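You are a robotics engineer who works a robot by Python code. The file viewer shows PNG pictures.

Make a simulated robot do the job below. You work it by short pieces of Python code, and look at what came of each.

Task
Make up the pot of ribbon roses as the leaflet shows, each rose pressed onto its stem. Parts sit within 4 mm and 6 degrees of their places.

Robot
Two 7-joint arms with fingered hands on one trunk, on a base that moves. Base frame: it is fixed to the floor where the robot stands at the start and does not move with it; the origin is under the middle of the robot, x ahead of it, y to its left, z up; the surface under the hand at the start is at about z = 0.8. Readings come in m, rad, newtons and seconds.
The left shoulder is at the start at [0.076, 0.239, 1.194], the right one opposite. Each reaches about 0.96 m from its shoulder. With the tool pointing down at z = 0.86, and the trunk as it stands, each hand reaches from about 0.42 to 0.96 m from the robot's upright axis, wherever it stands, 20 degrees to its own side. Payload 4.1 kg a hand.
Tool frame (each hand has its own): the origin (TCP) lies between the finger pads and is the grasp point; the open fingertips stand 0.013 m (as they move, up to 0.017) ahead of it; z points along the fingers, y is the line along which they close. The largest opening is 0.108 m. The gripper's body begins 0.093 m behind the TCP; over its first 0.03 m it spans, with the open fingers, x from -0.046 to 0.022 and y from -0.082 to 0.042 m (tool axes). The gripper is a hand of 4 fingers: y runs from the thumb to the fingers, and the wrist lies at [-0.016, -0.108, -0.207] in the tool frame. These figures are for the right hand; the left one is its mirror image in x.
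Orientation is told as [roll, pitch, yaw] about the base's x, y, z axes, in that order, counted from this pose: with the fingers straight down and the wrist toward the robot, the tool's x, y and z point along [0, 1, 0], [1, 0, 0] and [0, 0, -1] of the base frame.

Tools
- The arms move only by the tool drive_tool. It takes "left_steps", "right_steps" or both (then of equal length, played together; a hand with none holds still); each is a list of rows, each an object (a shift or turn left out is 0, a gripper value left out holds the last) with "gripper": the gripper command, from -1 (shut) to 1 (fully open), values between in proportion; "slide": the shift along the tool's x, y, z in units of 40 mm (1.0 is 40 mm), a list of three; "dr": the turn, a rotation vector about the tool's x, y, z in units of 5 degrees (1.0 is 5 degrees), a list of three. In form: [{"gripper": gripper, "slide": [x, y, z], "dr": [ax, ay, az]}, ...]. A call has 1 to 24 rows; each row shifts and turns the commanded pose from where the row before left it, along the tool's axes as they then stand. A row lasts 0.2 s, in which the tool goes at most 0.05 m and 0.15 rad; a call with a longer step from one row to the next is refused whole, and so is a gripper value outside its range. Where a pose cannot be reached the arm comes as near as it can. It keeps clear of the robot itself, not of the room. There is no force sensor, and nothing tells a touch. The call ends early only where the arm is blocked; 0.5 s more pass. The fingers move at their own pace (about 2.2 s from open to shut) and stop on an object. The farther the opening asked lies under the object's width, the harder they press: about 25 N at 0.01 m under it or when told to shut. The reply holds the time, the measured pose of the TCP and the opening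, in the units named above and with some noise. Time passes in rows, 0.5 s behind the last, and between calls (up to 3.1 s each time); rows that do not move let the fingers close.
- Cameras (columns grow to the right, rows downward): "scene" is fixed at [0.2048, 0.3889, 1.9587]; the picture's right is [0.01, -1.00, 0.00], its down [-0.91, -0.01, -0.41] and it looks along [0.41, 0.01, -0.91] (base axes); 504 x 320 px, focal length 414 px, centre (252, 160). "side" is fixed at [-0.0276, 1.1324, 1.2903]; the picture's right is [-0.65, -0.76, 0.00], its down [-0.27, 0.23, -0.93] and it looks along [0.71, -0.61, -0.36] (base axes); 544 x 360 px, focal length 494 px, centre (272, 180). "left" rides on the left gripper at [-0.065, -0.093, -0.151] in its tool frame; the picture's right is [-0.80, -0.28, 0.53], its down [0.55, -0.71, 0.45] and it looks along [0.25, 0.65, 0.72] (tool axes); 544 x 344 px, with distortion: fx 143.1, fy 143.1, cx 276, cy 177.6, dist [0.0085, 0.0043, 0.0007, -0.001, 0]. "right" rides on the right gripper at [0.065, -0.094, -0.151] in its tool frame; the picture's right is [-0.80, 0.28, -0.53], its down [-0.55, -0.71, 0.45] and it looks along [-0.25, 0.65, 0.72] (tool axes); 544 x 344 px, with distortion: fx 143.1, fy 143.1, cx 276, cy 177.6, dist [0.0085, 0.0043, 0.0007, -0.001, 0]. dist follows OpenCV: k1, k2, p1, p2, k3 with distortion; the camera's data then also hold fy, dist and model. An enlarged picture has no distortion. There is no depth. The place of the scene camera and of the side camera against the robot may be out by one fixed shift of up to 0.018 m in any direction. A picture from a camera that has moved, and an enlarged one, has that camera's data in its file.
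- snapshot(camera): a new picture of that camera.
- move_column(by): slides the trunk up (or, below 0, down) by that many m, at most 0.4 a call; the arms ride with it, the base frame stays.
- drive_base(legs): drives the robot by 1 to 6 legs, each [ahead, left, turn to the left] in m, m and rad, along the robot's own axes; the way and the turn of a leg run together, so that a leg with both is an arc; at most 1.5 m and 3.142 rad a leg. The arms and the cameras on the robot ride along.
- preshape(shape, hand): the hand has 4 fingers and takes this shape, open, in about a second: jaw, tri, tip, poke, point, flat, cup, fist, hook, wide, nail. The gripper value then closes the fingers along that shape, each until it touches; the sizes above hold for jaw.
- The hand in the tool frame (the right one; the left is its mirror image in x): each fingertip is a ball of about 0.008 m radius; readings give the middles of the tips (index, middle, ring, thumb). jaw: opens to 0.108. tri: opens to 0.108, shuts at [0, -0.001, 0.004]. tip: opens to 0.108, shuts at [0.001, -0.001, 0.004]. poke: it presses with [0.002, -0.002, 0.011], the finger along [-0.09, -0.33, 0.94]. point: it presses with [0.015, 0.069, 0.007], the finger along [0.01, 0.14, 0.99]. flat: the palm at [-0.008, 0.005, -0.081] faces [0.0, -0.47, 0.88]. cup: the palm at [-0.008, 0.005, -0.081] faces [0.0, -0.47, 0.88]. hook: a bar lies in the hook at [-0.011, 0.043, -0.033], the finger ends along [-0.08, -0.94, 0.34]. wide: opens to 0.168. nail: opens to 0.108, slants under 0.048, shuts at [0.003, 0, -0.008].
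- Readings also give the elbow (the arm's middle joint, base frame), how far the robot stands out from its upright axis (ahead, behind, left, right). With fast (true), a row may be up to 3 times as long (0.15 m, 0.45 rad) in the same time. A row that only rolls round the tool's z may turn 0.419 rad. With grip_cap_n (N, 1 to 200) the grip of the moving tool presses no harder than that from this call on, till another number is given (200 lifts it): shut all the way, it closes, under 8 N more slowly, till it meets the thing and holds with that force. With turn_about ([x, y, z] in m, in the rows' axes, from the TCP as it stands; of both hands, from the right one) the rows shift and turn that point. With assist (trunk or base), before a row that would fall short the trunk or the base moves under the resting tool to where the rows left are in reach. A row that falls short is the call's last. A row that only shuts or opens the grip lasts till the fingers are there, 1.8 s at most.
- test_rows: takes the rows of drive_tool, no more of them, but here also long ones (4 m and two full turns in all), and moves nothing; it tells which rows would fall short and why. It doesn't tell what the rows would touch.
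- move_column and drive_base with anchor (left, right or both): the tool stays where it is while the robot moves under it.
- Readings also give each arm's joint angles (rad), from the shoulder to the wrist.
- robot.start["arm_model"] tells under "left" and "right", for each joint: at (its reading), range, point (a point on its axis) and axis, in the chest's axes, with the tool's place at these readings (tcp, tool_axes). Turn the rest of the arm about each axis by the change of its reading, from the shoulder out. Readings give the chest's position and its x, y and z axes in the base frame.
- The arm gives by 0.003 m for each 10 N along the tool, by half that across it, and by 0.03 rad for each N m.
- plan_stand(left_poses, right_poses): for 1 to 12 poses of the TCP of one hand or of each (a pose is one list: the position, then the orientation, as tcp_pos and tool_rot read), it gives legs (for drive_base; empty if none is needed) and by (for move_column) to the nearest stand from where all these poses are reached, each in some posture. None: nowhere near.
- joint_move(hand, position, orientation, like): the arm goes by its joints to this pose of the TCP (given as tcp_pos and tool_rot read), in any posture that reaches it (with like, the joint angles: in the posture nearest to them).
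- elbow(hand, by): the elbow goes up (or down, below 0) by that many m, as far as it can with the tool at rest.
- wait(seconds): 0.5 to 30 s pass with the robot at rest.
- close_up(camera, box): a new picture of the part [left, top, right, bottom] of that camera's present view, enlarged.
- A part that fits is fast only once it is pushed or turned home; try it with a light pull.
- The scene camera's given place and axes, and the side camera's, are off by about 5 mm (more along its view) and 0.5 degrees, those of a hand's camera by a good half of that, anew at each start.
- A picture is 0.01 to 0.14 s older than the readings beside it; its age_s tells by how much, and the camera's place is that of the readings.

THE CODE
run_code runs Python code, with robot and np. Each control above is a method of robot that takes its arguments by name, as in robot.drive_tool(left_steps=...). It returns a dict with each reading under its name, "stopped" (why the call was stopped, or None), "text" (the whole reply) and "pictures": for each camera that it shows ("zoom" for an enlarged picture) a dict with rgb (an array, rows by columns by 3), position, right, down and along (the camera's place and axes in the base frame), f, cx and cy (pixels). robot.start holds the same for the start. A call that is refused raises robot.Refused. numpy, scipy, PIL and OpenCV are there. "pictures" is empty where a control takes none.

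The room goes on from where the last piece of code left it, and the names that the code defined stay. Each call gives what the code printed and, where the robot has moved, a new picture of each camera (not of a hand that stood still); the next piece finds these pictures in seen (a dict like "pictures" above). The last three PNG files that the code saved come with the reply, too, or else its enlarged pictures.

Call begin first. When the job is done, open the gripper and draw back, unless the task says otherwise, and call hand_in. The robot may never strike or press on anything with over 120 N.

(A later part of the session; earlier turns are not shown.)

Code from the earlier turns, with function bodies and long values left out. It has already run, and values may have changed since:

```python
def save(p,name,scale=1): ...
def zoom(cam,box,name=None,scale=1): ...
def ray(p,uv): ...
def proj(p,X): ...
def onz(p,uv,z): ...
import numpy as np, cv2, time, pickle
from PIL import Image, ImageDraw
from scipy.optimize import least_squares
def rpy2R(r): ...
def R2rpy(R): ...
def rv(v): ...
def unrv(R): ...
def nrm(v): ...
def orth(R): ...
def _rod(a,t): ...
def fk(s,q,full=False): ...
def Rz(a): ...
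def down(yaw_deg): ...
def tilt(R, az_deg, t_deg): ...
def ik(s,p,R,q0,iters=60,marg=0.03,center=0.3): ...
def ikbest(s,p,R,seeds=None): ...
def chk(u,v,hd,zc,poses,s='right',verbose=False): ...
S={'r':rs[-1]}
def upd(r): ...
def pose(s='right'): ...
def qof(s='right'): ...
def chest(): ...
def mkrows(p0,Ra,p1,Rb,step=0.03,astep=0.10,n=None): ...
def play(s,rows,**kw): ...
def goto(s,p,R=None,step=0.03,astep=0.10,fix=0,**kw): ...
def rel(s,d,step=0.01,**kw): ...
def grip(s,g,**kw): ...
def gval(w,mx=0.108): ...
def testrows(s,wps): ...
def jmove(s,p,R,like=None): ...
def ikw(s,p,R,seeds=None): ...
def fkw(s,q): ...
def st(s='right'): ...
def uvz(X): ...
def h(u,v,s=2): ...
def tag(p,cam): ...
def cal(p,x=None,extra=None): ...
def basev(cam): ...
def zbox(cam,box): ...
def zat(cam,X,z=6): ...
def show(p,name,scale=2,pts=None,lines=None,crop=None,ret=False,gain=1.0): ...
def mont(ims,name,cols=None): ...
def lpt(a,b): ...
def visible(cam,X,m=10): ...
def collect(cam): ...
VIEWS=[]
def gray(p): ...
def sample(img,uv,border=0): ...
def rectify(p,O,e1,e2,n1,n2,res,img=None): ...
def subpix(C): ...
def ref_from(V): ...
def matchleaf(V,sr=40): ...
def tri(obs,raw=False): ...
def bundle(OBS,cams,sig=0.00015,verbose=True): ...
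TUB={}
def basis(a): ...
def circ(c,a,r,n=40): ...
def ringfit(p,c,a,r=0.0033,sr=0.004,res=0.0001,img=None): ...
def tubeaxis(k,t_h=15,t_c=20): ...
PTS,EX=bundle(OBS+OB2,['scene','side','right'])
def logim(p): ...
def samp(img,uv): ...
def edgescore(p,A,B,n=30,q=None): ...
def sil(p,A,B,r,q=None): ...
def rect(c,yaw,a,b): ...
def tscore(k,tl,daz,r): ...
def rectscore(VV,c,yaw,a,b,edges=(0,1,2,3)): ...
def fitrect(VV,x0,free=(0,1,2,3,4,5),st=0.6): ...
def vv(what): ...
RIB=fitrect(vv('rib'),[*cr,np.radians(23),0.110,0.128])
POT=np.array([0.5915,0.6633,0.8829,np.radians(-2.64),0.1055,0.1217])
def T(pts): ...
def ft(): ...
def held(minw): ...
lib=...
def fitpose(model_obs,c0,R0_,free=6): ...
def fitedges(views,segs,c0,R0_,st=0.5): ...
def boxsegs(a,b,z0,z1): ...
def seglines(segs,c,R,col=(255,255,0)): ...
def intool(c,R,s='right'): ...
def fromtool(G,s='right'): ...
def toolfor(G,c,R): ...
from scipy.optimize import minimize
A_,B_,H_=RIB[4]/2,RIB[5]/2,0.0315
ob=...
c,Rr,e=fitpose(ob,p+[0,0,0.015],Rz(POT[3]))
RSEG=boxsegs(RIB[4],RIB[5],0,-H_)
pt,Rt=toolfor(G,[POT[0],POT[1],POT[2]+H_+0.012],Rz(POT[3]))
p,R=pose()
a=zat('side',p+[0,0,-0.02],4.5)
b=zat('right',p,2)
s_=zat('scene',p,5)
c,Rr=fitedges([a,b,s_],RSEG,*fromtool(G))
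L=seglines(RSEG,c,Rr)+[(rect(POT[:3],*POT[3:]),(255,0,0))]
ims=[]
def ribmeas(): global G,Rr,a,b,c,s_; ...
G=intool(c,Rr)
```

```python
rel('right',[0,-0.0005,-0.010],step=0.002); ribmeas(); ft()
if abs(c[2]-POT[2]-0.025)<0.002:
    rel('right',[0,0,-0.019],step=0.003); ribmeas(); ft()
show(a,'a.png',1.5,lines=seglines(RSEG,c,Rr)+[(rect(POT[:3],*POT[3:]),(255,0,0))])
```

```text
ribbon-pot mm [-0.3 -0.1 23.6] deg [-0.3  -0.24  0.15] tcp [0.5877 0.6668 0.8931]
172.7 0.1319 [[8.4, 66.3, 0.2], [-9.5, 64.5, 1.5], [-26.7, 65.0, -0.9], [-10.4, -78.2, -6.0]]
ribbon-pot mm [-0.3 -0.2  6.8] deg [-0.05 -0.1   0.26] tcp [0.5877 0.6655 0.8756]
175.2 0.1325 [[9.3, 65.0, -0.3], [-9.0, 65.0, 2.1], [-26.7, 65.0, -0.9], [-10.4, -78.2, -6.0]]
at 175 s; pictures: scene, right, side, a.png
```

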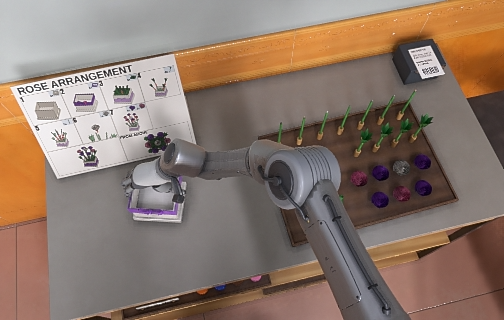

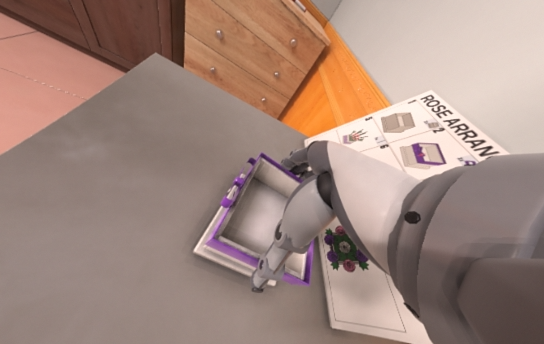

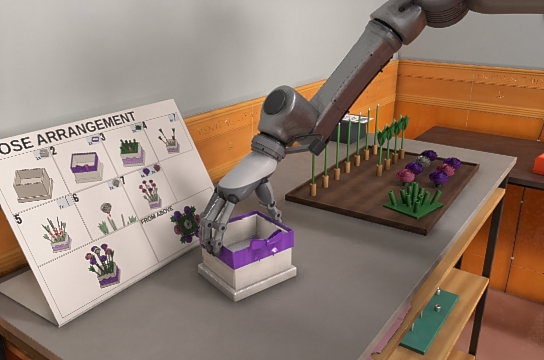

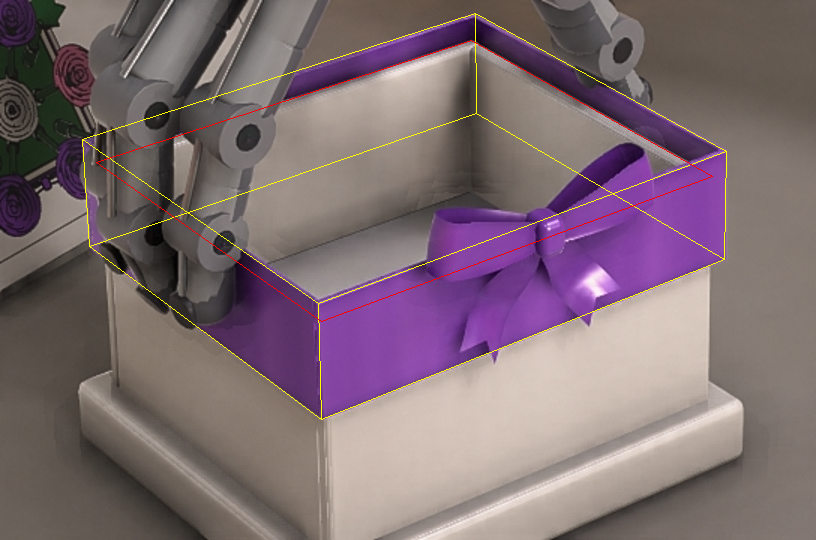

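```python
rel('right',[0,0,-0.003],step=0.003)
grip('right',0.8); upd(robot.wait(seconds=0.5)); ft()
rel('right',[0,0,0.09],step=0.015)
a=zat('side',[POT[0],POT[1],0.845],4.5)
show(a,'a.png',1.5,lines=seglines(RSEG,np.array([POT[0],POT[1],0.8175+H_]),Rz(POT[3]))[:4]+[(rect(POT[:3],*POT[3:]),(255,0,0))])
```

```text
178.1 0.1507 [[9.1, 82.5, -10.3], [-9.2, 83.8, -11.2], [-28.2, 84.0, -15.5], [-9.7, -84.3, -12.1]]
at 180 s; pictures: scene, right, side, a.png
```

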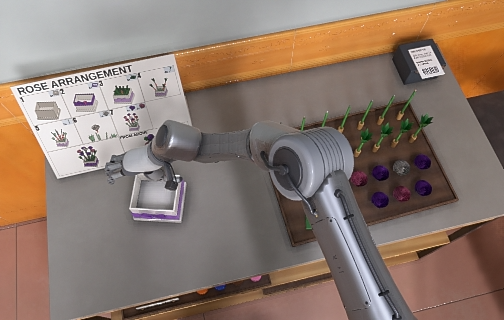

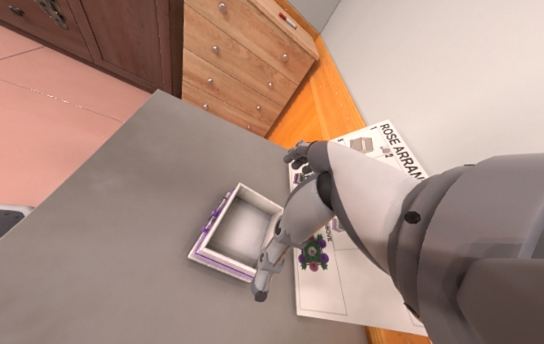

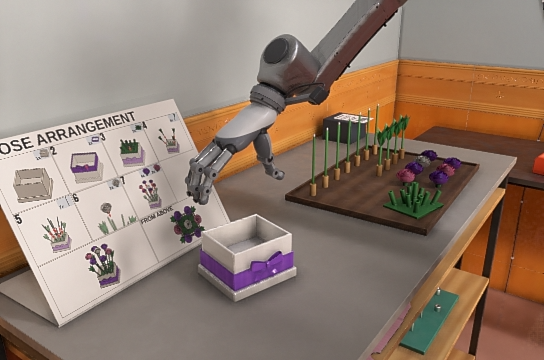

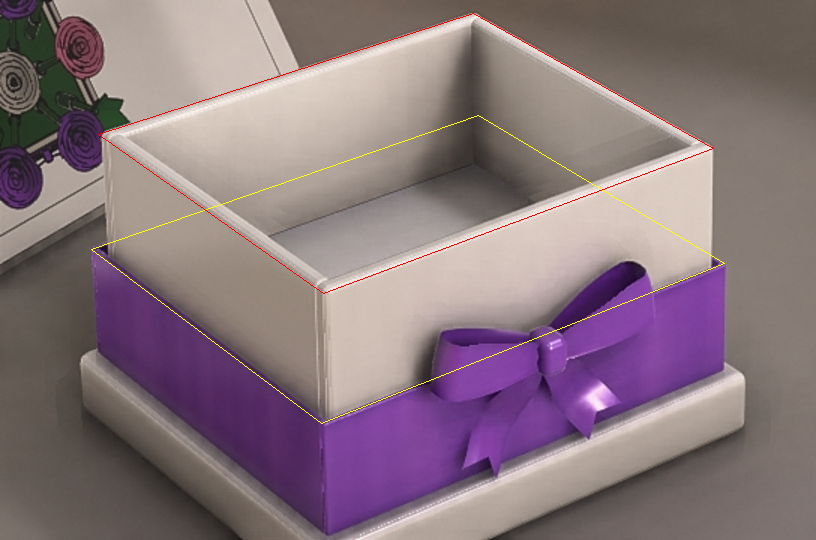

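```python
lib=r'''
def solve_extra(obs,verbose=False):
    # obs: (view,X,uv), all of one hand camera at one robot state
    pri=np.array([.0005]*3+[.002]*3); v0=obs[0][0]
    X=np.array([o[1] for o in obs]); dc=np.array([[(o[2][0]-o[0]['cx'])/o[0]['f'],(o[2][1]-o[0]['cy'])/o[0]['f'],1] for o in obs]); dc/=np.linalg.norm(dc,axis=1)[:,None]
    def res(x):
        q=cal(v0,None,x); d=dc@np.array([q['right'],q['down'],q['along']]); return np.cross(X-q['position'],d)
    s=least_squares(lambda x:np.r_[res(x).ravel()/0.00012,x/pri*0.5],np.zeros(6),x_scale=pri,loss='soft_l1')
    e=np.linalg.norm(res(s.x),axis=1)
    if verbose: print('reg',len(obs),(s.x*1000).round(1),'med',round(np.median(e)*1000,3))
    return s.x
def leafobs(cam):
    V=[]
    for a,b in [(0.78,0.2),(0.3,0.25),(0.55,0.6)]:
        if visible(cam,lpt(a,b)): p=zat(cam,lpt(a,b),4); p['what']='leaflet'; V.append(p)
    if not V: return []
    return [(p,PTS[k],uv) for k,p,uv in matchleaf(V,sr=20) if k in PTS]
def reg(cam,views,more=(),verbose=True):
    ob=leafobs(cam)+list(more)
    if len(ob)<4: print('reg: too few',len(ob)); return None
    x=solve_extra(ob,verbose)
    for v in views: v['extra']=x
    return x
'''
open('lib10.py','w').write(lib); exec(lib)
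# insert model, origin at the mouth of the middle tube
IM={'C':(np.zeros(3),np.array([0,0,1.]))}
def _ax(az,t): return np.array([np.cos(az)*np.sin(t),np.sin(az)*np.sin(t),np.cos(t)])
for k,az in dict(hL=90,hR=270,hFL=30,hFR=330,hNL=150,hNR=210).items():
    az=np.radians(az); IM[k]=(np.array([0.02913*np.cos(az),0.02913*np.sin(az),-0.02037]),_ax(az,np.radians(17.1)))
for k,(sx,sy) in dict(FL=(1,1),FR=(1,-1),NL=(-1,1),NR=(-1,-1)).items():
    IM[k]=(np.array([sx*0.03603,sy*0.04474,-0.02058]),_ax(np.arctan2(sy*0.04474,sx*0.03603),np.radians(21)))
def insobs(views,c,R,sr=0.0025,thr=0.2,keys=None):
    ob=[]
    for v in views:
        for k,(m,a) in IM.items():
            if keys is not None and k not in keys: continue
            X=c+R@m
            if nrm(cal(v)['position']-X)@(R@a)<0.3: continue
            s=ringfit(v,X,R@a,0.00325,sr=sr)
            if s and s[1]>thr: ob.append((v,k,s[0],s[1]))
    return ob
def fitins(views,c,R,sr=0.0025,verbose=True):
    ob=insobs(views,c,R,sr); rr=[ray(cal(v),uv) for v,k,uv,s in ob]; M=np.array([IM[o[1]][0] for o in ob]); O=np.array([r[0] for r in rr]); D=np.array([r[1] for r in rr])
    def res(x): return np.cross(c+x[:3]+M@(rv(x[3:])@R).T-O,D)
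    s=least_squares(lambda x:np.r_[res(x).ravel()/0.0001,x/[.003,.003,.003,.05,.05,.05]],np.zeros(6),x_scale=[1e-3]*3+[1e-2]*3,loss='cauchy')
    e=np.linalg.norm(res(s.x),axis=1)*1000
    if verbose: print('ins fit',[(v['cam'],sum(1 for o,ee in zip(ob,e) if o[0] is v and ee<0.3),sum(1 for o in ob if o[0] is v)) for v in views])
    return c+s.x[:3],rv(s.x[3:])@R
def inslines(c,R,col=(255,255,0)): return [(circ(c+R@m,R@a,0.00325,20),col) for m,a in IM.values()]
goto('right',[0.59,0.55,1.03],down(60)); upd(robot.preshape(shape='tri',hand='right')); grip('right',gval(0.03))
goto('right',[0.57,0.25,1.03],down(45))
ci,Ri=TUB['C'].copy(),Rz(np.radians(0.68))
ci,Ri=fitins([zat('side',ci,6),zat('right',ci,5),zat('scene',ci,6)],ci,Ri); print(ci-TUB['C'],np.degrees(unrv(Ri)))
Rg=down(45); pg=np.array([ci[0],ci[1],0.861])-Rg@[0,0.0015,0]
goto('right',pg+[0,0,0.03],Rg,step=0.02); goto('right',pg,Rg,step=0.008,fix=1); st(); ft()
mont([show(zat('side',pg,6),None,1,ret=True),show(zat('right',pg,5),None,1,ret=True)],'a.png')
```

```text
goto err mm [-2.7  0.9 -2.1] deg 0.77
ins fit [('side', 7, 7), ('right', 0, 10), ('scene', 10, 10)]
[-0.0001  0.0001  0.0002] [-0.1315  0.0174  0.727 ]
right p [0.56, 0.1926, 0.8613] rpy [ 0.  -0.1 45.1] open 0.031 q [1.114, 1.443, -1.93, 2.086, 0.072, -0.365, 1.463] elbow [0.3715, -0.1309, 1.2784] t 191.7
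191.7 0.031 [[8.3, 22.7, 4.3], [-9.1, 23.7, 4.3], [-27.0, -7.7, -59.1], [-1.3, -24.3, 2.9]]
at 192 s; pictures: scene, right, side, a.png
```

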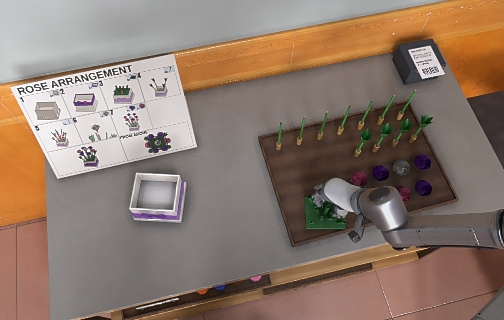

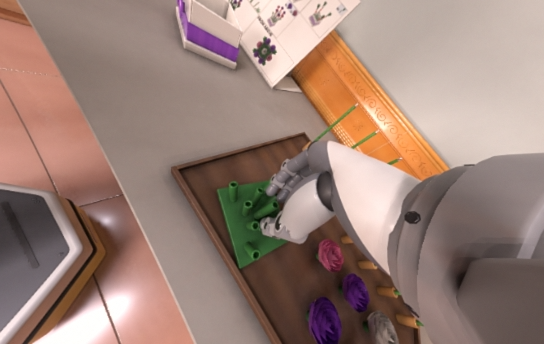

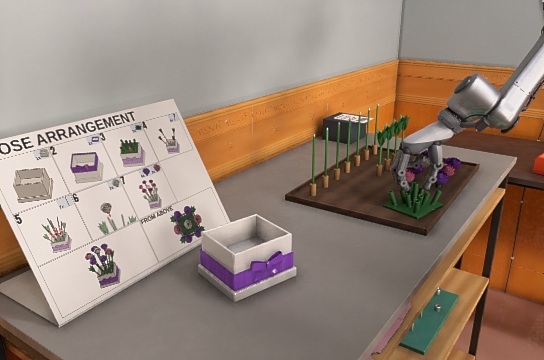

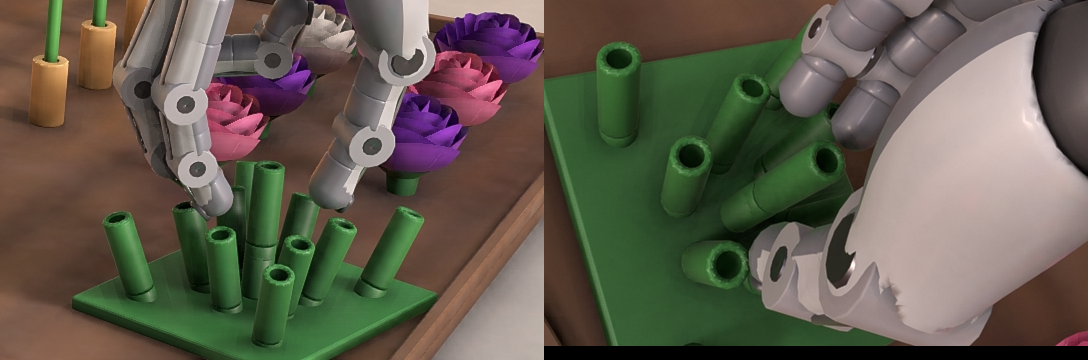

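```python
grip('right',-1,grip_cap_n=15); ft(); upd(robot.wait(seconds=1.5)); ft()
rel('right',[0,0,0.012],step=0.004); ft()
for i in range(2):
    upd(robot.wait(seconds=2)); ft()
    p,R=pose(); a=zat('side',p,6); b=zat('right',p+[0,0,-0.03],4); s_=zat('scene',p+[0,0,-0.03],6)
    c,Rr=fitins([a,s_],ci+[0,0,0.012],Ri,sr=0.004); print(c-ci,np.degrees(unrv(Rr)),intool(c,Rr)[0])
mont([show(a,None,1,lines=inslines(c,Rr),ret=True),show(b,None,1,lines=inslines(c,Rr),ret=True)],'a.png')
```

```text
193.0 0.0085 [[9.5, 15.4, 4.1], [-9.3, 13.4, 4.9], [-26.7, -6.8, -59.8], [0.9, -14.4, 4.1]]
194.5 0.0042 [[10.8, 9.9, 4.5], [-9.6, 3.2, 1.6], [-27.3, -5.0, -69.7], [2.4, -5.9, 3.0]]
195.6 0.0021 [[10.7, 10.4, 3.3], [-10.1, -1.6, -0.4], [-27.7, -4.2, -71.1], [2.5, -0.6, -1.2]]
197.8 0.0 [[10.2, 4.9, 3.7], [-11.1, -1.3, 0.7], [-27.7, -4.2, -71.1], [2.9, 1.3, -0.2]]
ins fit [('side', 1, 1), ('scene', 0, 0)]
[0.0015 0.001  0.0117] [ 0.031  -0.3715  0.1593] [-0.0012  0.0035 -0.005 ]
199.8 0.0 [[9.6, 6.2, 4.4], [-11.3, -5.7, 0.1], [-27.7, -4.2, -71.1], [2.8, 4.0, -0.1]]
Traceback (most recent call last):
  File "code42", line 7, in <module>
    c,Rr=fitins([a,s_],ci+[0,0,0.012],Ri,sr=0.004); print(c-ci,np.degrees(unrv(Rr)),intool(c,Rr)[0])
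         ~~~~~~^^^^^^^^^^^^^^^^^^^^^^^^^^^^^^^^^^^
  File "code41", line 47, in fitins
    s=least_squares(lambda x:np.r_[res(x).ravel()/0.0001,x/[.003,.003,.003,.05,.05,.05]],np.zeros(6),x_scale=[1e-3]*3+[1e-2]*3,loss='cauchy')
  File "code41", line 47, in <lambda>
    s=least_squares(lambda x:np.r_[res(x).ravel()/0.0001,x/[.003,.003,.003,.05,.05,.05]],np.zeros(6),x_scale=[1e-3]*3+[1e-2]*3,loss='cauchy')
                                   ~~~^^^
  File "code41", line 46, in res
    def res(x): return np.cross(c+x[:3]+M@(rv(x[3:])@R).T-O,D)
                                        ~^~~~~~~~~~~~~~~~
ValueError: matmul: Input operand 1 has a mismatch in its core dimension 0, with gufunc signature (n?,k),(k,m?)->(n?,m?) (size 3 is different from 0)
at 200 s; pictures: scene, right, side, 356_zoom.png, 358_zoom.png, 359_zoom.png
```

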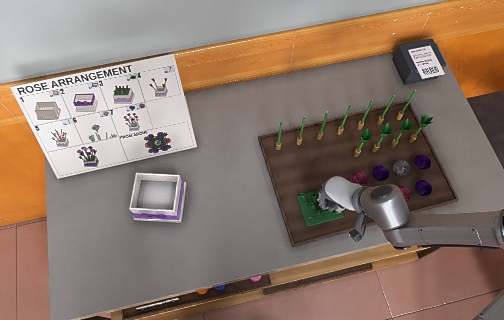

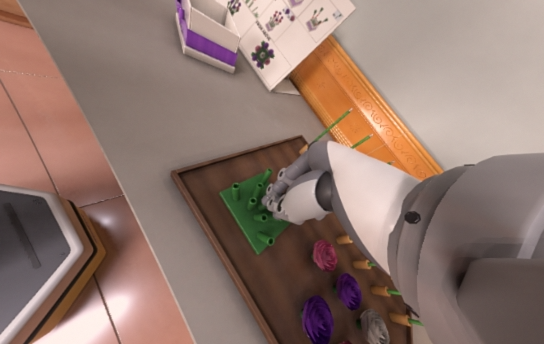

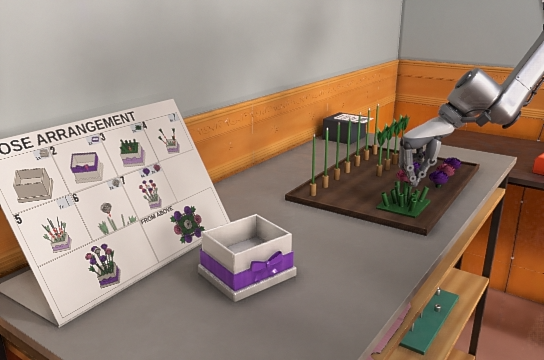

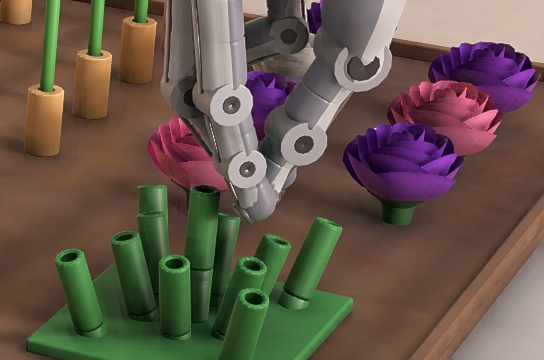

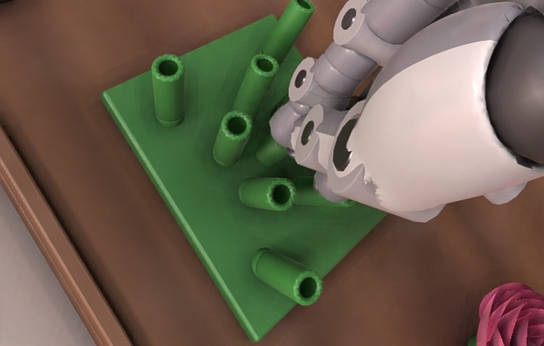

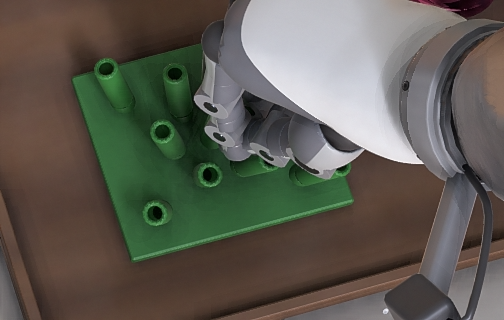

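```python
lib=r'''
def mkrows(p0,Ra,p1,Rb,step=0.03,astep=0.10,n=None):
    w=unrv(Rb@Ra.T); d=np.array(p1)-p0
    if n is None:
        n=max(1,int(np.ceil(max(np.linalg.norm(d)/step,np.linalg.norm(w)/astep)-1e-9)))
        big=np.linalg.norm(d)/n>0.008 or np.linalg.norm(w)/n>0.03
        wt=np.array([0.5]+[1.]*(n-1)+[0.5,0.2,0.05]) if big else np.ones(n)
    else: wt=np.ones(n)
    wt=wt/wt.sum(); rows=[]; s=0
    for x in wt:
        Ri=rv(w*s)@Ra; s+=x
        rows.append({'slide':[float(v) for v in Ri.T@d*x/0.04],'dr':[float(v) for v in Ri.T@w*x/np.radians(5)]})
    return rows
def settle(t=0.5): return upd(robot.wait(seconds=t))
def ft(s='right'): r=S['r']; print(r['time'],r[s+'_opening'],(np.array(r[s+'_fingertips'])*1000).round(1).tolist())
'''
open('lib11.py','w').write(lib); exec(lib)
rel('right',[0,0,0.06],step=0.01)
upd(robot.preshape(shape='tip',hand='right')); grip('right',gval(0.03))
goto('right',[0.60,0.10,1.02],down(45)); settle()
s_=zat('scene',[0.565,0.205,0.84],6); a=zat('side',[0.565,0.205,0.84],6); b=zat('right',[0.565,0.205,0.84],5)
show(s_,'a.png',2)
```

```text
at 208 s; pictures: scene, right, side, a.png
```

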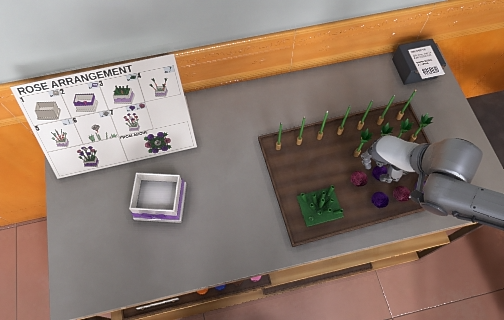

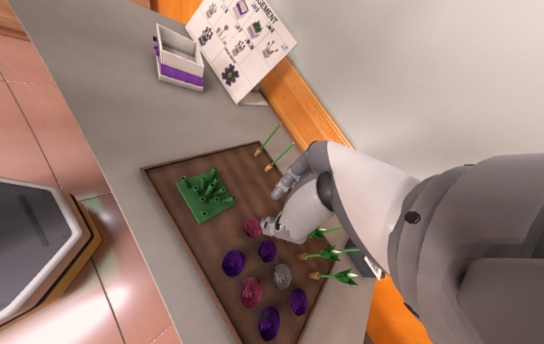

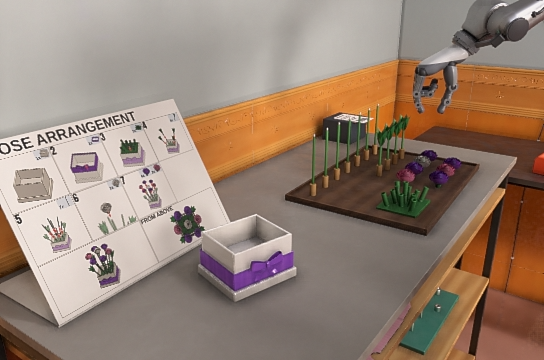

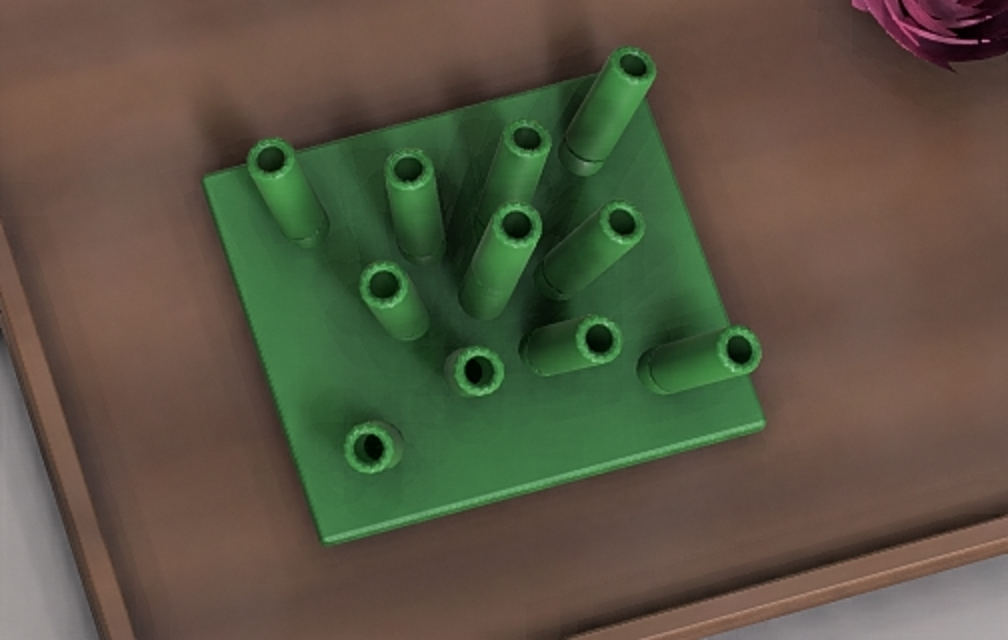

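```python
c0=onz(cal(s_),h(517,224),TUB['C'][2]); d=onz(cal(s_),h(270,158),0.8458)-onz(cal(s_),h(633,65),0.8458)
ci,Ri=fitins([a,b,s_],c0,Rz(np.arctan2(d[1],d[0])-np.pi/2)); print(ci,np.degrees(unrv(Ri)))
Rg=down(55); pg=np.array([ci[0],ci[1],0.8615])-Rg@[0.0007,0,0]
goto('right',pg+[0,0,0.12],Rg,step=0.02); goto('right',pg+[0,0,0.025],Rg,step=0.02); goto('right',pg,Rg,step=0.006,fix=1); 
grip('right',gval(0.017)); settle(); st(); ft()
p,R=pose(); b=zat('right',p,6); a=zat('side',p,6)
F=[p+R@np.array(x) for x in S['r']['right_fingertips']]
mont([show(a,None,1,ret=True,pts=[F[0],F[3]],lines=inslines(ci,Ri)),show(b,None,1,ret=True,pts=[F[0],F[3]],lines=inslines(ci,Ri))],'a.png')
print(R.T@(ci-p))
```

```text
ins fit [('side', 6, 6), ('right', 0, 11), ('scene', 11, 11)]
[0.579  0.2054 0.8665] [-0.1647  0.0209 15.8184]
right p [0.5807, 0.2045, 0.8632] rpy [ 0.  -0.7 55.2] open 0.0184 q [1.056, 1.415, -1.777, 2.053, 0.475, -0.29, 0.944] elbow [0.377, -0.1286, 1.2616] t 216.1
216.1 0.0184 [[0.9, 15.8, 5.3], [-8.4, -4.4, -51.0], [-26.5, -7.8, -59.2], [-0.2, -16.9, 3.1]]
[ 0.0019 -0.0001 -0.0033]
at 216 s; pictures: scene, right, side, a.png
```

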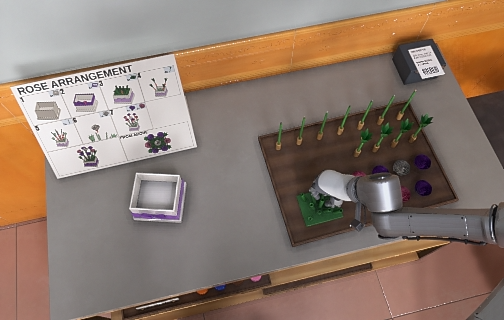

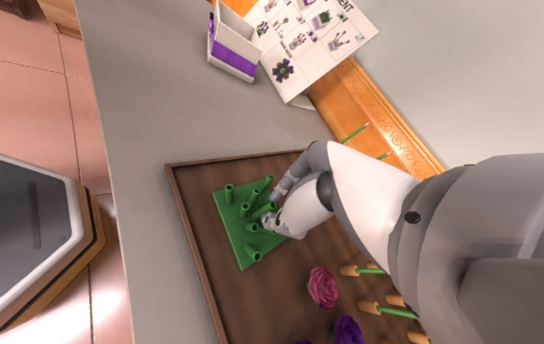

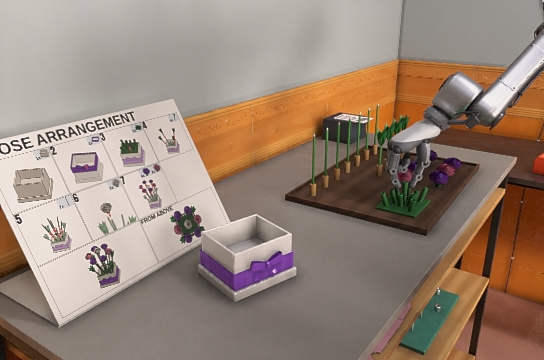

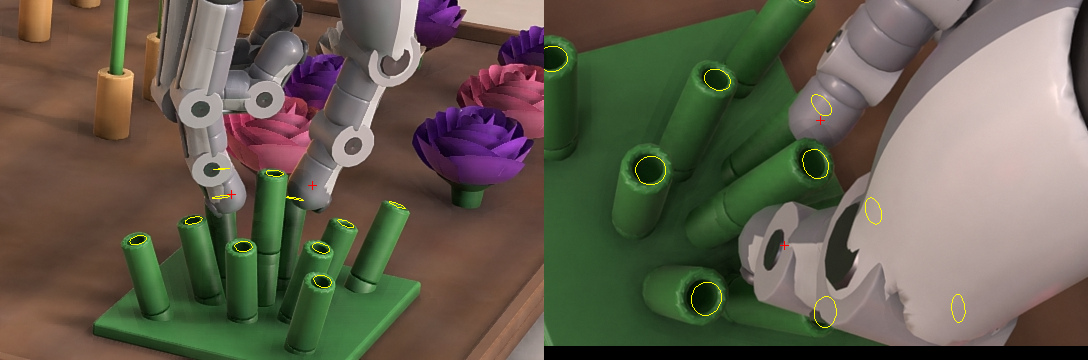

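```python
b2=zat('right',p+[0,0,-0.02],3.5)
c1,R1=fitins([a,zat('scene',ci,6)],ci,Ri); print('fixed cams',c1-ci,np.degrees(unrv(R1)),intool(c1,R1)[0])
c2,R2=fitins([b2],ci,Ri); print('hand cam',c2-ci,np.degrees(unrv(R2)),intool(c2,R2)[0])
x=reg('right',[b2]); 
if x is not None: c3,R3=fitins([b2,a],ci,Ri); print('registered',c3-ci,np.degrees(unrv(R3)))
```

```text
ins fit [('side', 6, 6), ('scene', 7, 7)]
fixed cams [ 0.0005  0.001  -0.0002] [-0.0513  0.0411 15.6093] [ 0.0021  0.001  -0.0031]
ins fit [('right', 6, 6)]
hand cam [-0.0001  0.0007 -0.0015] [ 0.1881  0.1198 15.6151] [ 0.0024  0.0004 -0.0018]
reg 36 [ 0.9  0.4  0.9  0.2 -1.2  0.9] med 0.04
ins fit [('right', 6, 6), ('side', 6, 6)]
registered [ 0.0005  0.0011 -0.0002] [-0.005   0.0331 15.6537]
at 216 s; pictures: 383_zoom.png, 384_zoom.png, 385_zoom.png
```

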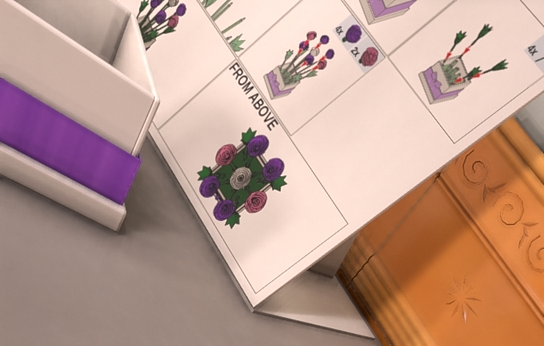

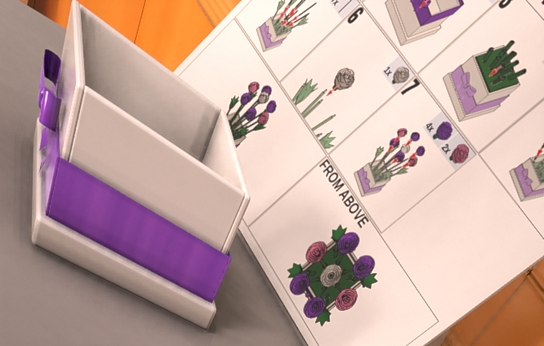

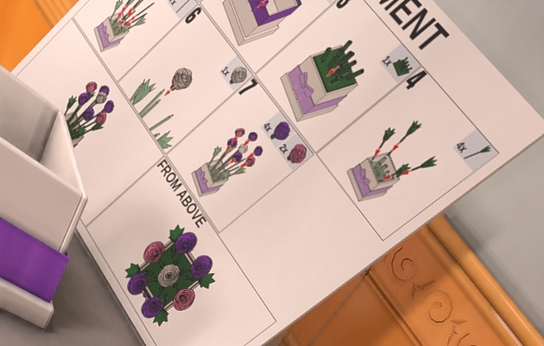

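```python
def nopic(): Image.new('RGB',(8,8)).save('n.png')
ci,Ri=c1,R1
p,R=pose(); rel('right',R@[0.0016,0.0004,0.001]); settle()
b2=zat('right',p+[0,0,-0.02],3.5); c2,R2=fitins([b2],ci,Ri); print('hand cam',intool(c2,R2)[0])
grip('right',gval(0.0055),grip_cap_n=8); ft(); settle(1); ft()
rel('right',[0,0,0.010],step=0.003); ft()
for i in range(3):
    settle(2); ft()
    p,R=pose(); a=zat('side',p,6); b=zat('right',p+[0,0,-0.02],3.5); s_=zat('scene',p+[0,0,-0.03],6)
    try:
        c,Rr=fitins([a,s_],ci+[0,0,0.010],Ri,sr=0.004); print(c-ci,np.degrees(unrv(Rr)),intool(c,Rr)[0])
    except Exception as e: print('no fit'); break
mont([show(a,None,1,lines=inslines(c,Rr),ret=True),show(b,None,1,lines=inslines(c,Rr),ret=True)],'a.png')
```

```text
ins fit [('right', 6, 6)]
hand cam [ 0.0031  0.0012 -0.0036]
218.1 0.0108 [[1.5, 10.0, 4.0], [-8.6, -3.4, -56.6], [-27.3, -7.9, -64.0], [0.7, -11.3, 2.0]]
219.1 0.0106 [[1.5, 10.0, 4.0], [-8.6, -2.9, -63.3], [-26.0, -5.9, -69.6], [0.3, -11.0, 2.1]]
220.3 0.0107 [[1.5, 10.0, 4.0], [-8.6, -2.9, -63.3], [-27.6, -4.1, -71.3], [0.3, -11.0, 2.1]]
222.3 0.0107 [[1.5, 10.0, 4.0], [-8.6, -2.9, -63.3], [-27.6, -4.1, -71.3], [0.3, -11.0, 2.1]]
ins fit [('side', 1, 1), ('scene', 1, 1)]
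[0.0007 0.0018 0.0105] [-0.0513  0.0411 15.6093] [ 0.0011  0.0011 -0.0051]
224.3 0.0107 [[1.5, 10.0, 4.0], [-8.6, -2.9, -63.3], [-27.6, -4.1, -71.3], [0.3, -11.0, 2.1]]
ins fit [('side', 1, 1), ('scene', 1, 1)]
[0.0007 0.0018 0.0106] [-0.0513  0.0411 15.6093] [ 0.001   0.0011 -0.0051]
226.3 0.0107 [[1.5, 10.0, 4.0], [-8.6, -2.9, -63.3], [-27.6, -4.1, -71.3], [0.3, -11.0, 2.1]]
ins fit [('side', 1, 1), ('scene', 1, 1)]
[0.0007 0.0017 0.0106] [-0.0513  0.0411 15.6093] [ 0.001   0.001  -0.0051]
at 226 s; pictures: scene, right, side, a.png
```

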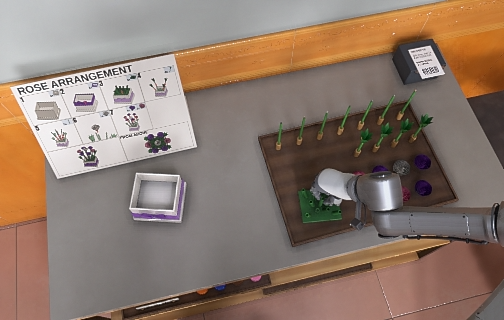

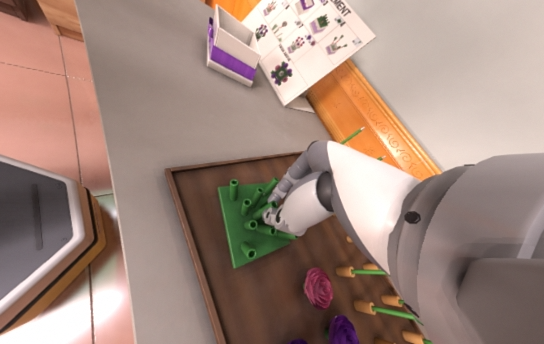

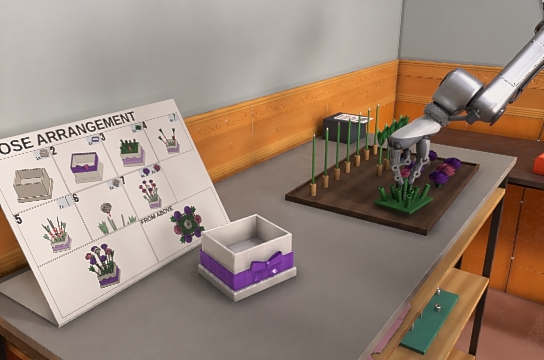

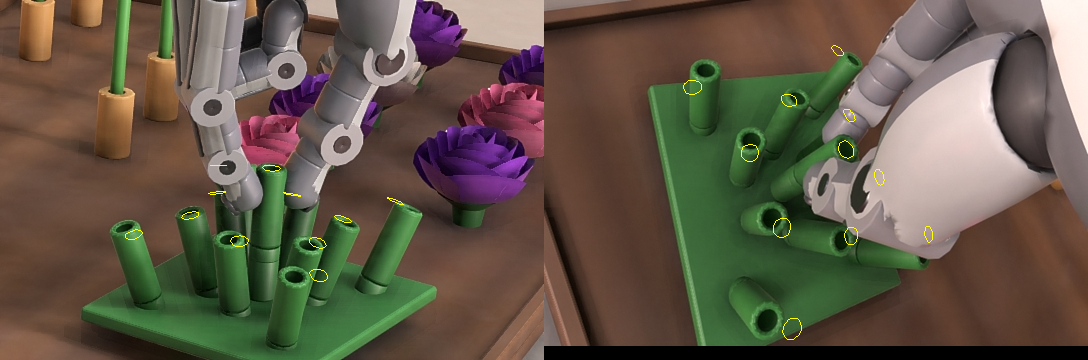

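```python
def insearch(views,c,R,yaws=range(-20,21,4)):
    best=None
    for y in yaws:
        ob=insobs(views,c,Rz(np.radians(y))@R,sr=0.003); s=sum(o[3] for o in ob)
        if best is None or s>best[0]: best=(s,y)
    c,R=fitins(views,c,Rz(np.radians(best[1]))@R,sr=0.004,verbose=False); return fitins(views,c,R)
reg('right',[b])
c,Rr=insearch([a,s_,b],c,Rr); G=intool(c,Rr); print(c,np.degrees(unrv(Rr)),G[0])
yi=POT[3]
pt,Rt=toolfor(G,[0.59,0.47,0.89],Rz(yi)); print(np.degrees(R2rpy(Rt)))
rel('right',[0,0,0.02],step=0.005); goto('right',pt,Rt,step=0.015,astep=0.05); settle(); ft()
p,R=pose(); a=zat('side',p+[0,0,-0.02],6); b=zat('right',p+[0,0,-0.02],3.5); s_=zat('scene',p+[0,0,-0.03],6); reg('right',[b])
c,Rr=insearch([a,s_,b],*fromtool(G),yaws=(-4,0,4)); G2=intool(c,Rr); print(c,np.degrees(unrv(Rr@Rz(-yi))),G2[0],np.degrees(unrv(G2[1]@G[1].T)))
mont([show(a,None,1,lines=inslines(c,Rr),ret=True),show(b,None,1,lines=inslines(c,Rr),ret=True)],'a.png')
```

```text
reg 48 [ 0.5 -0.4 -0.   1.1 -0.3  0.5] med 0.045
ins fit [('side', 5, 5), ('scene', 7, 7), ('right', 8, 8)]
[0.5803 0.2083 0.8769] [-0.8612  0.3126  6.1917] [ 0.001   0.0011 -0.0051]
[ 0.2262 -1.4438 46.2818]
233.1 0.0109 [[1.1, 11.4, 4.2], [-8.6, -2.9, -63.3], [-27.6, -4.1, -71.3], [0.3, -11.0, 2.1]]
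reg 63 [ 0.7 -0.5 -0.   0.4 -0.   0.7] med 0.048
ins fit [('side', 7, 7), ('scene', 4, 4), ('right', 7, 7)]
[0.5905 0.4699 0.882 ] [-2.3305 -0.0115 -8.3043] [0.0018 0.0019 0.003 ] [ 1.1838 -1.6829  8.3422]
at 233 s; pictures: scene, right, side, a.png
```

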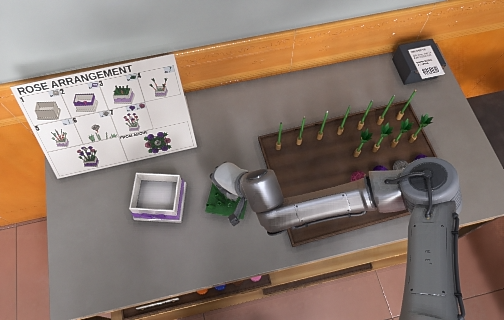

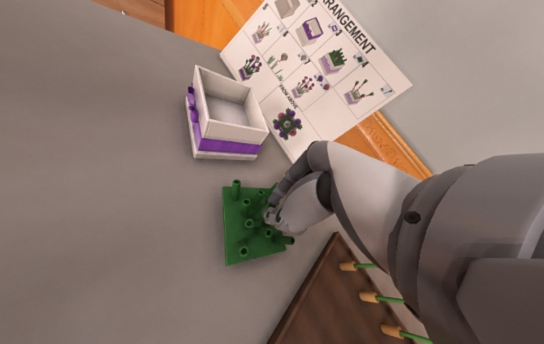

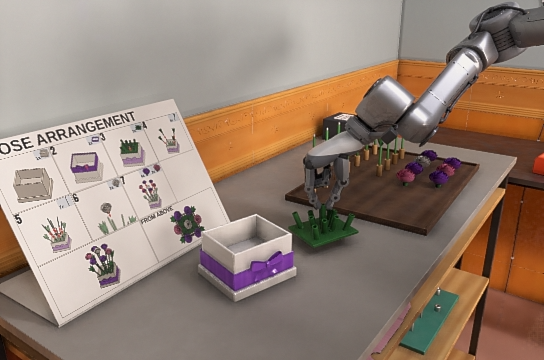

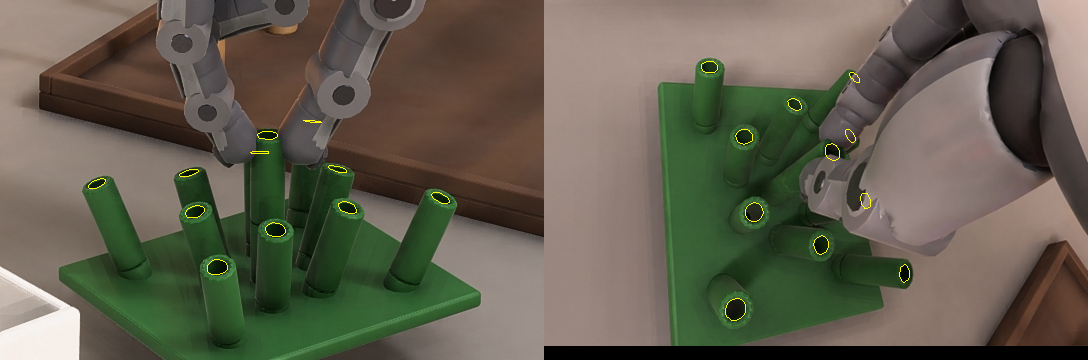

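```python
rel('right',[0,0,-0.021],step=0.007); ft()
grip('right',gval(0.019)); settle()
p,R=pose(); a=zat('side',p+[0,0,-0.02],6); b=zat('right',p+[0,0,-0.02],3.5); s_=zat('scene',p+[0,0,-0.03],6); reg('right',[b])
ci,Ri=insearch([a,s_,b],np.array([c[0],c[1],0.8605]),Rz(np.radians(-11)),yaws=(-12,-8,-4,0,4,8)); print(ci,np.degrees(unrv(Ri)),intool(ci,Ri)[0]); ft()
mont([show(a,None,1,lines=inslines(ci,Ri),ret=True),show(b,None,1,lines=inslines(ci,Ri),ret=True)],'a.png')
```

```text
234.0 0.0109 [[1.1, 11.4, 4.2], [-8.6, -2.9, -63.3], [-27.6, -4.1, -71.3], [0.3, -11.0, 2.1]]
reg 64 [ 1.1 -0.6 -0.6  0.6  0.5 -1.2] med 0.046
ins fit [('side', 6, 7), ('scene', 2, 3), ('right', 8, 8)]
[0.5899 0.4697 0.8586] [ -0.1521  -0.0658 -10.8407] [0.0015 0.0001 0.0027]
236.0 0.019 [[-0.7, 17.2, 3.8], [-9.5, -4.1, -51.6], [-26.9, -8.4, -59.6], [-0.1, -18.4, 3.0]]
at 236 s; pictures: scene, right, side, a.png
```

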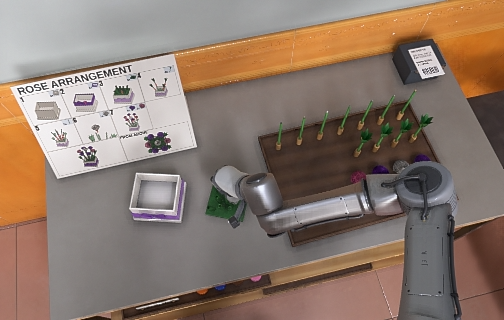

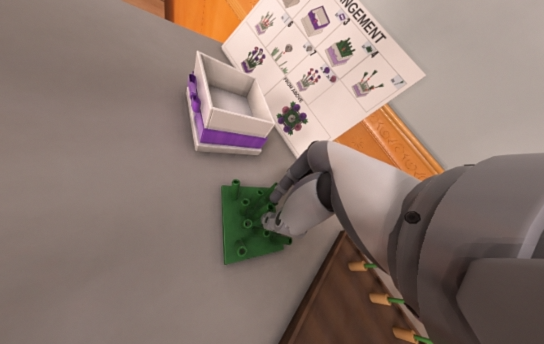

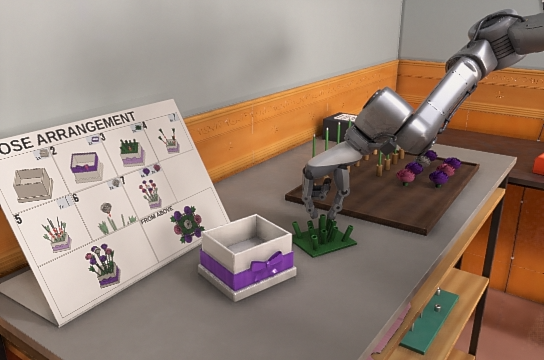

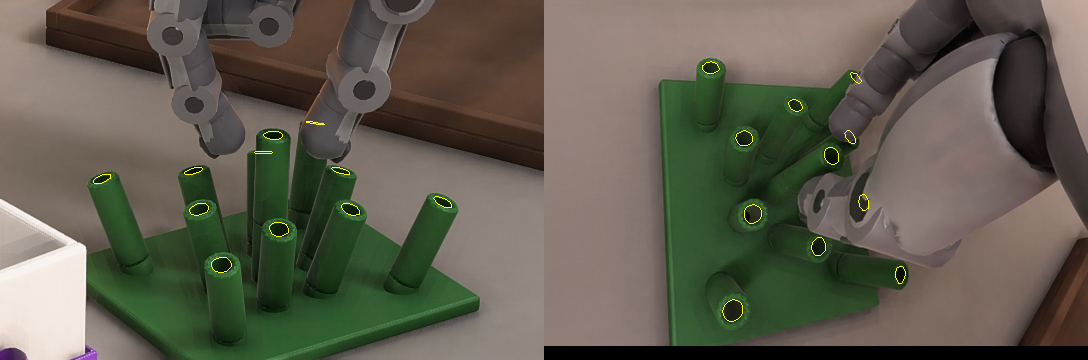

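```python
def inhand(Gg,verbose=True,yaws=(0,)):
    p,R=pose(); b=zat('right',p+R@[0,0,0.02],3.5); c0,R0_=fromtool(Gg)
    c,Rr=insearch([b],c0,R0_,yaws=yaws); return intool(c,Rr),b
Rg=down(np.degrees(unrv(Ri))[2]+60); pg=ci-Rg@[0.0007,0,-0.012]
goto('right',pg,Rg,step=0.004); settle()
Gi,b=inhand(intool(ci,Ri)); print(Gi[0]); ft()
grip('right',-1,grip_cap_n=18); ft(); settle(1); ft()
G1,b=inhand(Gi,yaws=range(-12,13,4)); print(G1[0],np.degrees(unrv(G1[1]@Gi[1].T)))
for d in ([0,0,0.008],[0,-0.05,0],[0,0.05,0],[0,0,0.01],[0,0,-0.01]):
    rel('right',d,step=0.01); settle(); G1,b=inhand(G1,yaws=(-4,0,4)); print(d,G1[0],np.degrees(unrv(G1[1]@Gi[1].T))); ft()
p,R=pose(); a=zat('side',p+[0,0,-0.01],6)
mont([show(a,None,1,lines=inslines(*fromtool(G1)),ret=True),show(b,None,1,lines=inslines(*fromtool(G1)),ret=True)],'a.png')
```

```text
ins fit [('right', 7, 7)]
[-0.0007 -0.0011 -0.0104]
237.8 0.0185 [[0.7, 16.3, 4.4], [-9.5, -4.1, -51.6], [-26.9, -8.4, -59.6], [-0.1, -18.4, 3.0]]
238.9 0.0068 [[0.6, 9.8, 3.8], [-9.0, -3.9, -53.4], [-26.5, -7.6, -61.7], [1.2, -11.1, 2.7]]
239.9 0.0049 [[0.6, 9.8, 3.8], [-9.1, -3.2, -61.7], [-25.9, -6.4, -70.6], [1.1, -9.4, 3.1]]
ins fit [('right', 7, 7)]
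[ 0.0001  0.0003 -0.0111] [ 0.355  -0.142  -0.0209]
ins fit [('right', 7, 7)]
[0, 0, 0.008] [ 0.0016  0.0022 -0.0124] [1.5714 0.0507 0.09  ]
241.7 0.0048 [[0.6, 9.8, 3.8], [-8.4, -2.9, -62.7], [-26.8, -4.3, -71.4], [1.1, -9.4, 3.1]]
ins fit [('right', 7, 7)]
[0, -0.05, 0] [ 0.0007 -0.     -0.0116] [ 1.6348 -0.142   0.1949]
244.3 0.0048 [[0.6, 9.8, 3.8], [-8.4, -2.9, -62.7], [-26.8, -4.3, -71.4], [1.1, -9.4, 3.1]]
ins fit [('right', 7, 7)]
[0, 0.05, 0] [ 0.0015  0.0021 -0.0111] [ 1.5055 -0.0762  0.063 ]
246.9 0.0048 [[0.6, 9.8, 3.8], [-8.4, -2.9, -62.7], [-26.8, -4.3, -71.4], [1.1, -9.4, 3.1]]
ins fit [('right', 8, 8)]
[0, 0, 0.01] [ 0.0003  0.0029 -0.0098] [1.7025 0.0301 0.2017]
248.7 0.0048 [[0.6, 9.8, 3.8], [-8.4, -2.9, -62.7], [-26.8, -4.3, -71.4], [1.1, -9.4, 3.1]]
ins fit [('right', 7, 7)]
[0, 0, -0.01] [ 0.0013  0.002  -0.0106] [ 1.3177  0.1671 -0.2652]
250.5 0.0049 [[0.6, 9.8, 3.8], [-8.4, -2.9, -62.7], [-26.8, -4.3, -71.4], [1.1, -9.4, 3.1]]
at 251 s; pictures: scene, right, side, a.png
```

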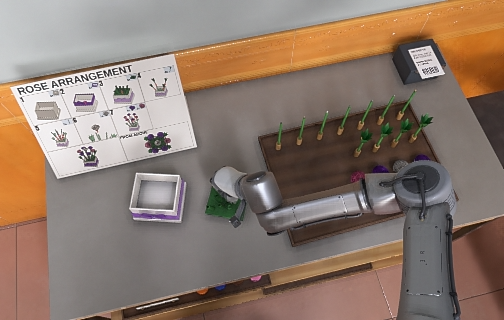

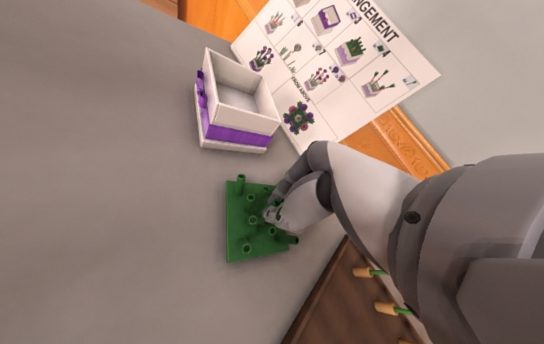

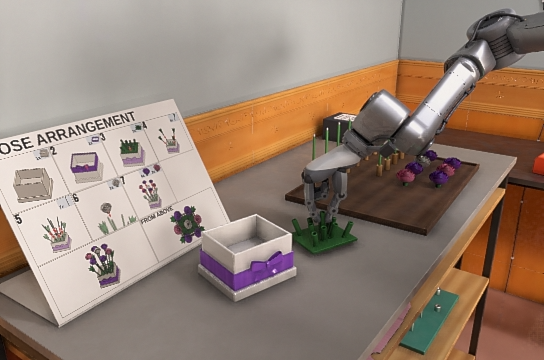

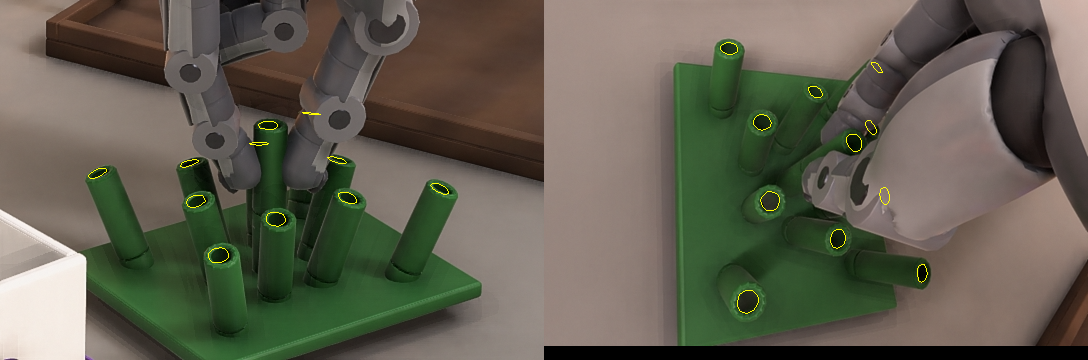

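```python
for V in VIEWS+[[b]]:
    v=V[0]; pt_,Rt_=v['tool']; Rc=orth(np.array([v['right'],v['down'],v['along']]).T)
    if V is VIEWS[0]: Rc0=Rt_.T@Rc
    print(((Rt_.T@(v['position']-pt_))*1000).round(2),(unrv(Rt_.T@Rc@Rc0.T)*1000).round(2))
ims=[]
for i in range(4):
    rel('right',[0,0,0.002*(-1)**i]); settle(); p,R=pose(); v=zbox('right',[200,160,330,250]); 
    print(((R.T@(v['position']-p))*1000).round(2)); ims.append(gray(v))
for g in ims[1:]: print(cv2.phaseCorrelate(ims[0][50:330,80:400].astype(np.float64),g[50:330,80:400].astype(np.float64)))
nopic()
```

```text
[  64.34  -93.47 -149.66] [0. 0. 0.]
[  66.17  -93.05 -152.05] [ 3.11 -1.37 -0.13]
[  63.54  -94.04 -149.37] [2.33 0.13 1.38]
[  64.31  -91.67 -149.65] [ 2.49 -1.51 -0.88]
[  64.41  -92.39 -150.58] [-0.46  0.45  2.58]
[  65.77  -93.85 -149.58] [ 0.77 -0.48  1.34]
[  64.89  -93.45 -149.3 ] [-1.59 -0.08 -1.99]
[  63.96  -94.22 -151.03] [ 0.41 -2.17 -0.39]
[  65.64  -92.79 -149.01] [ 1.62 -0.31  0.75]
[  65.6   -92.8  -149.07] [ 2.52 -1.25  0.11]
[  64.55  -92.46 -150.3 ] [-0.34  0.6  -0.62]
[  65.13  -93.63 -150.3 ]
[  65.98  -93.57 -151.4 ]
[  65.18  -93.41 -149.4 ]
[  64.46  -92.11 -150.9 ]
((0.003408010821431162, 0.00825002502151051), 0.9718601950870054)
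((-0.004689520871721697, 0.02000973729479938), 0.9796734624601582)
((-0.005772377810131957, 0.019524250098641005), 0.9690725400053185)
at 257 s; pictures: scene, side, n.png
```

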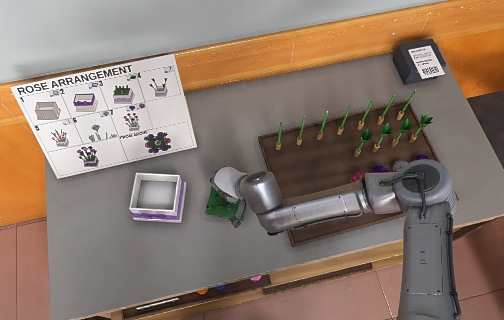

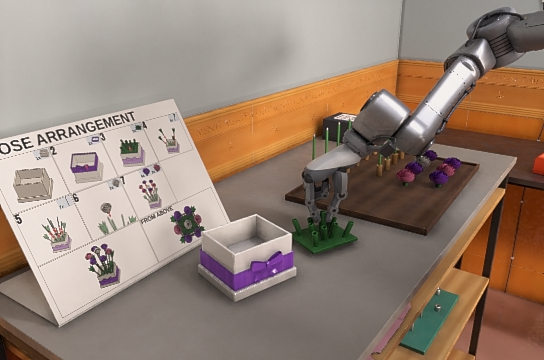

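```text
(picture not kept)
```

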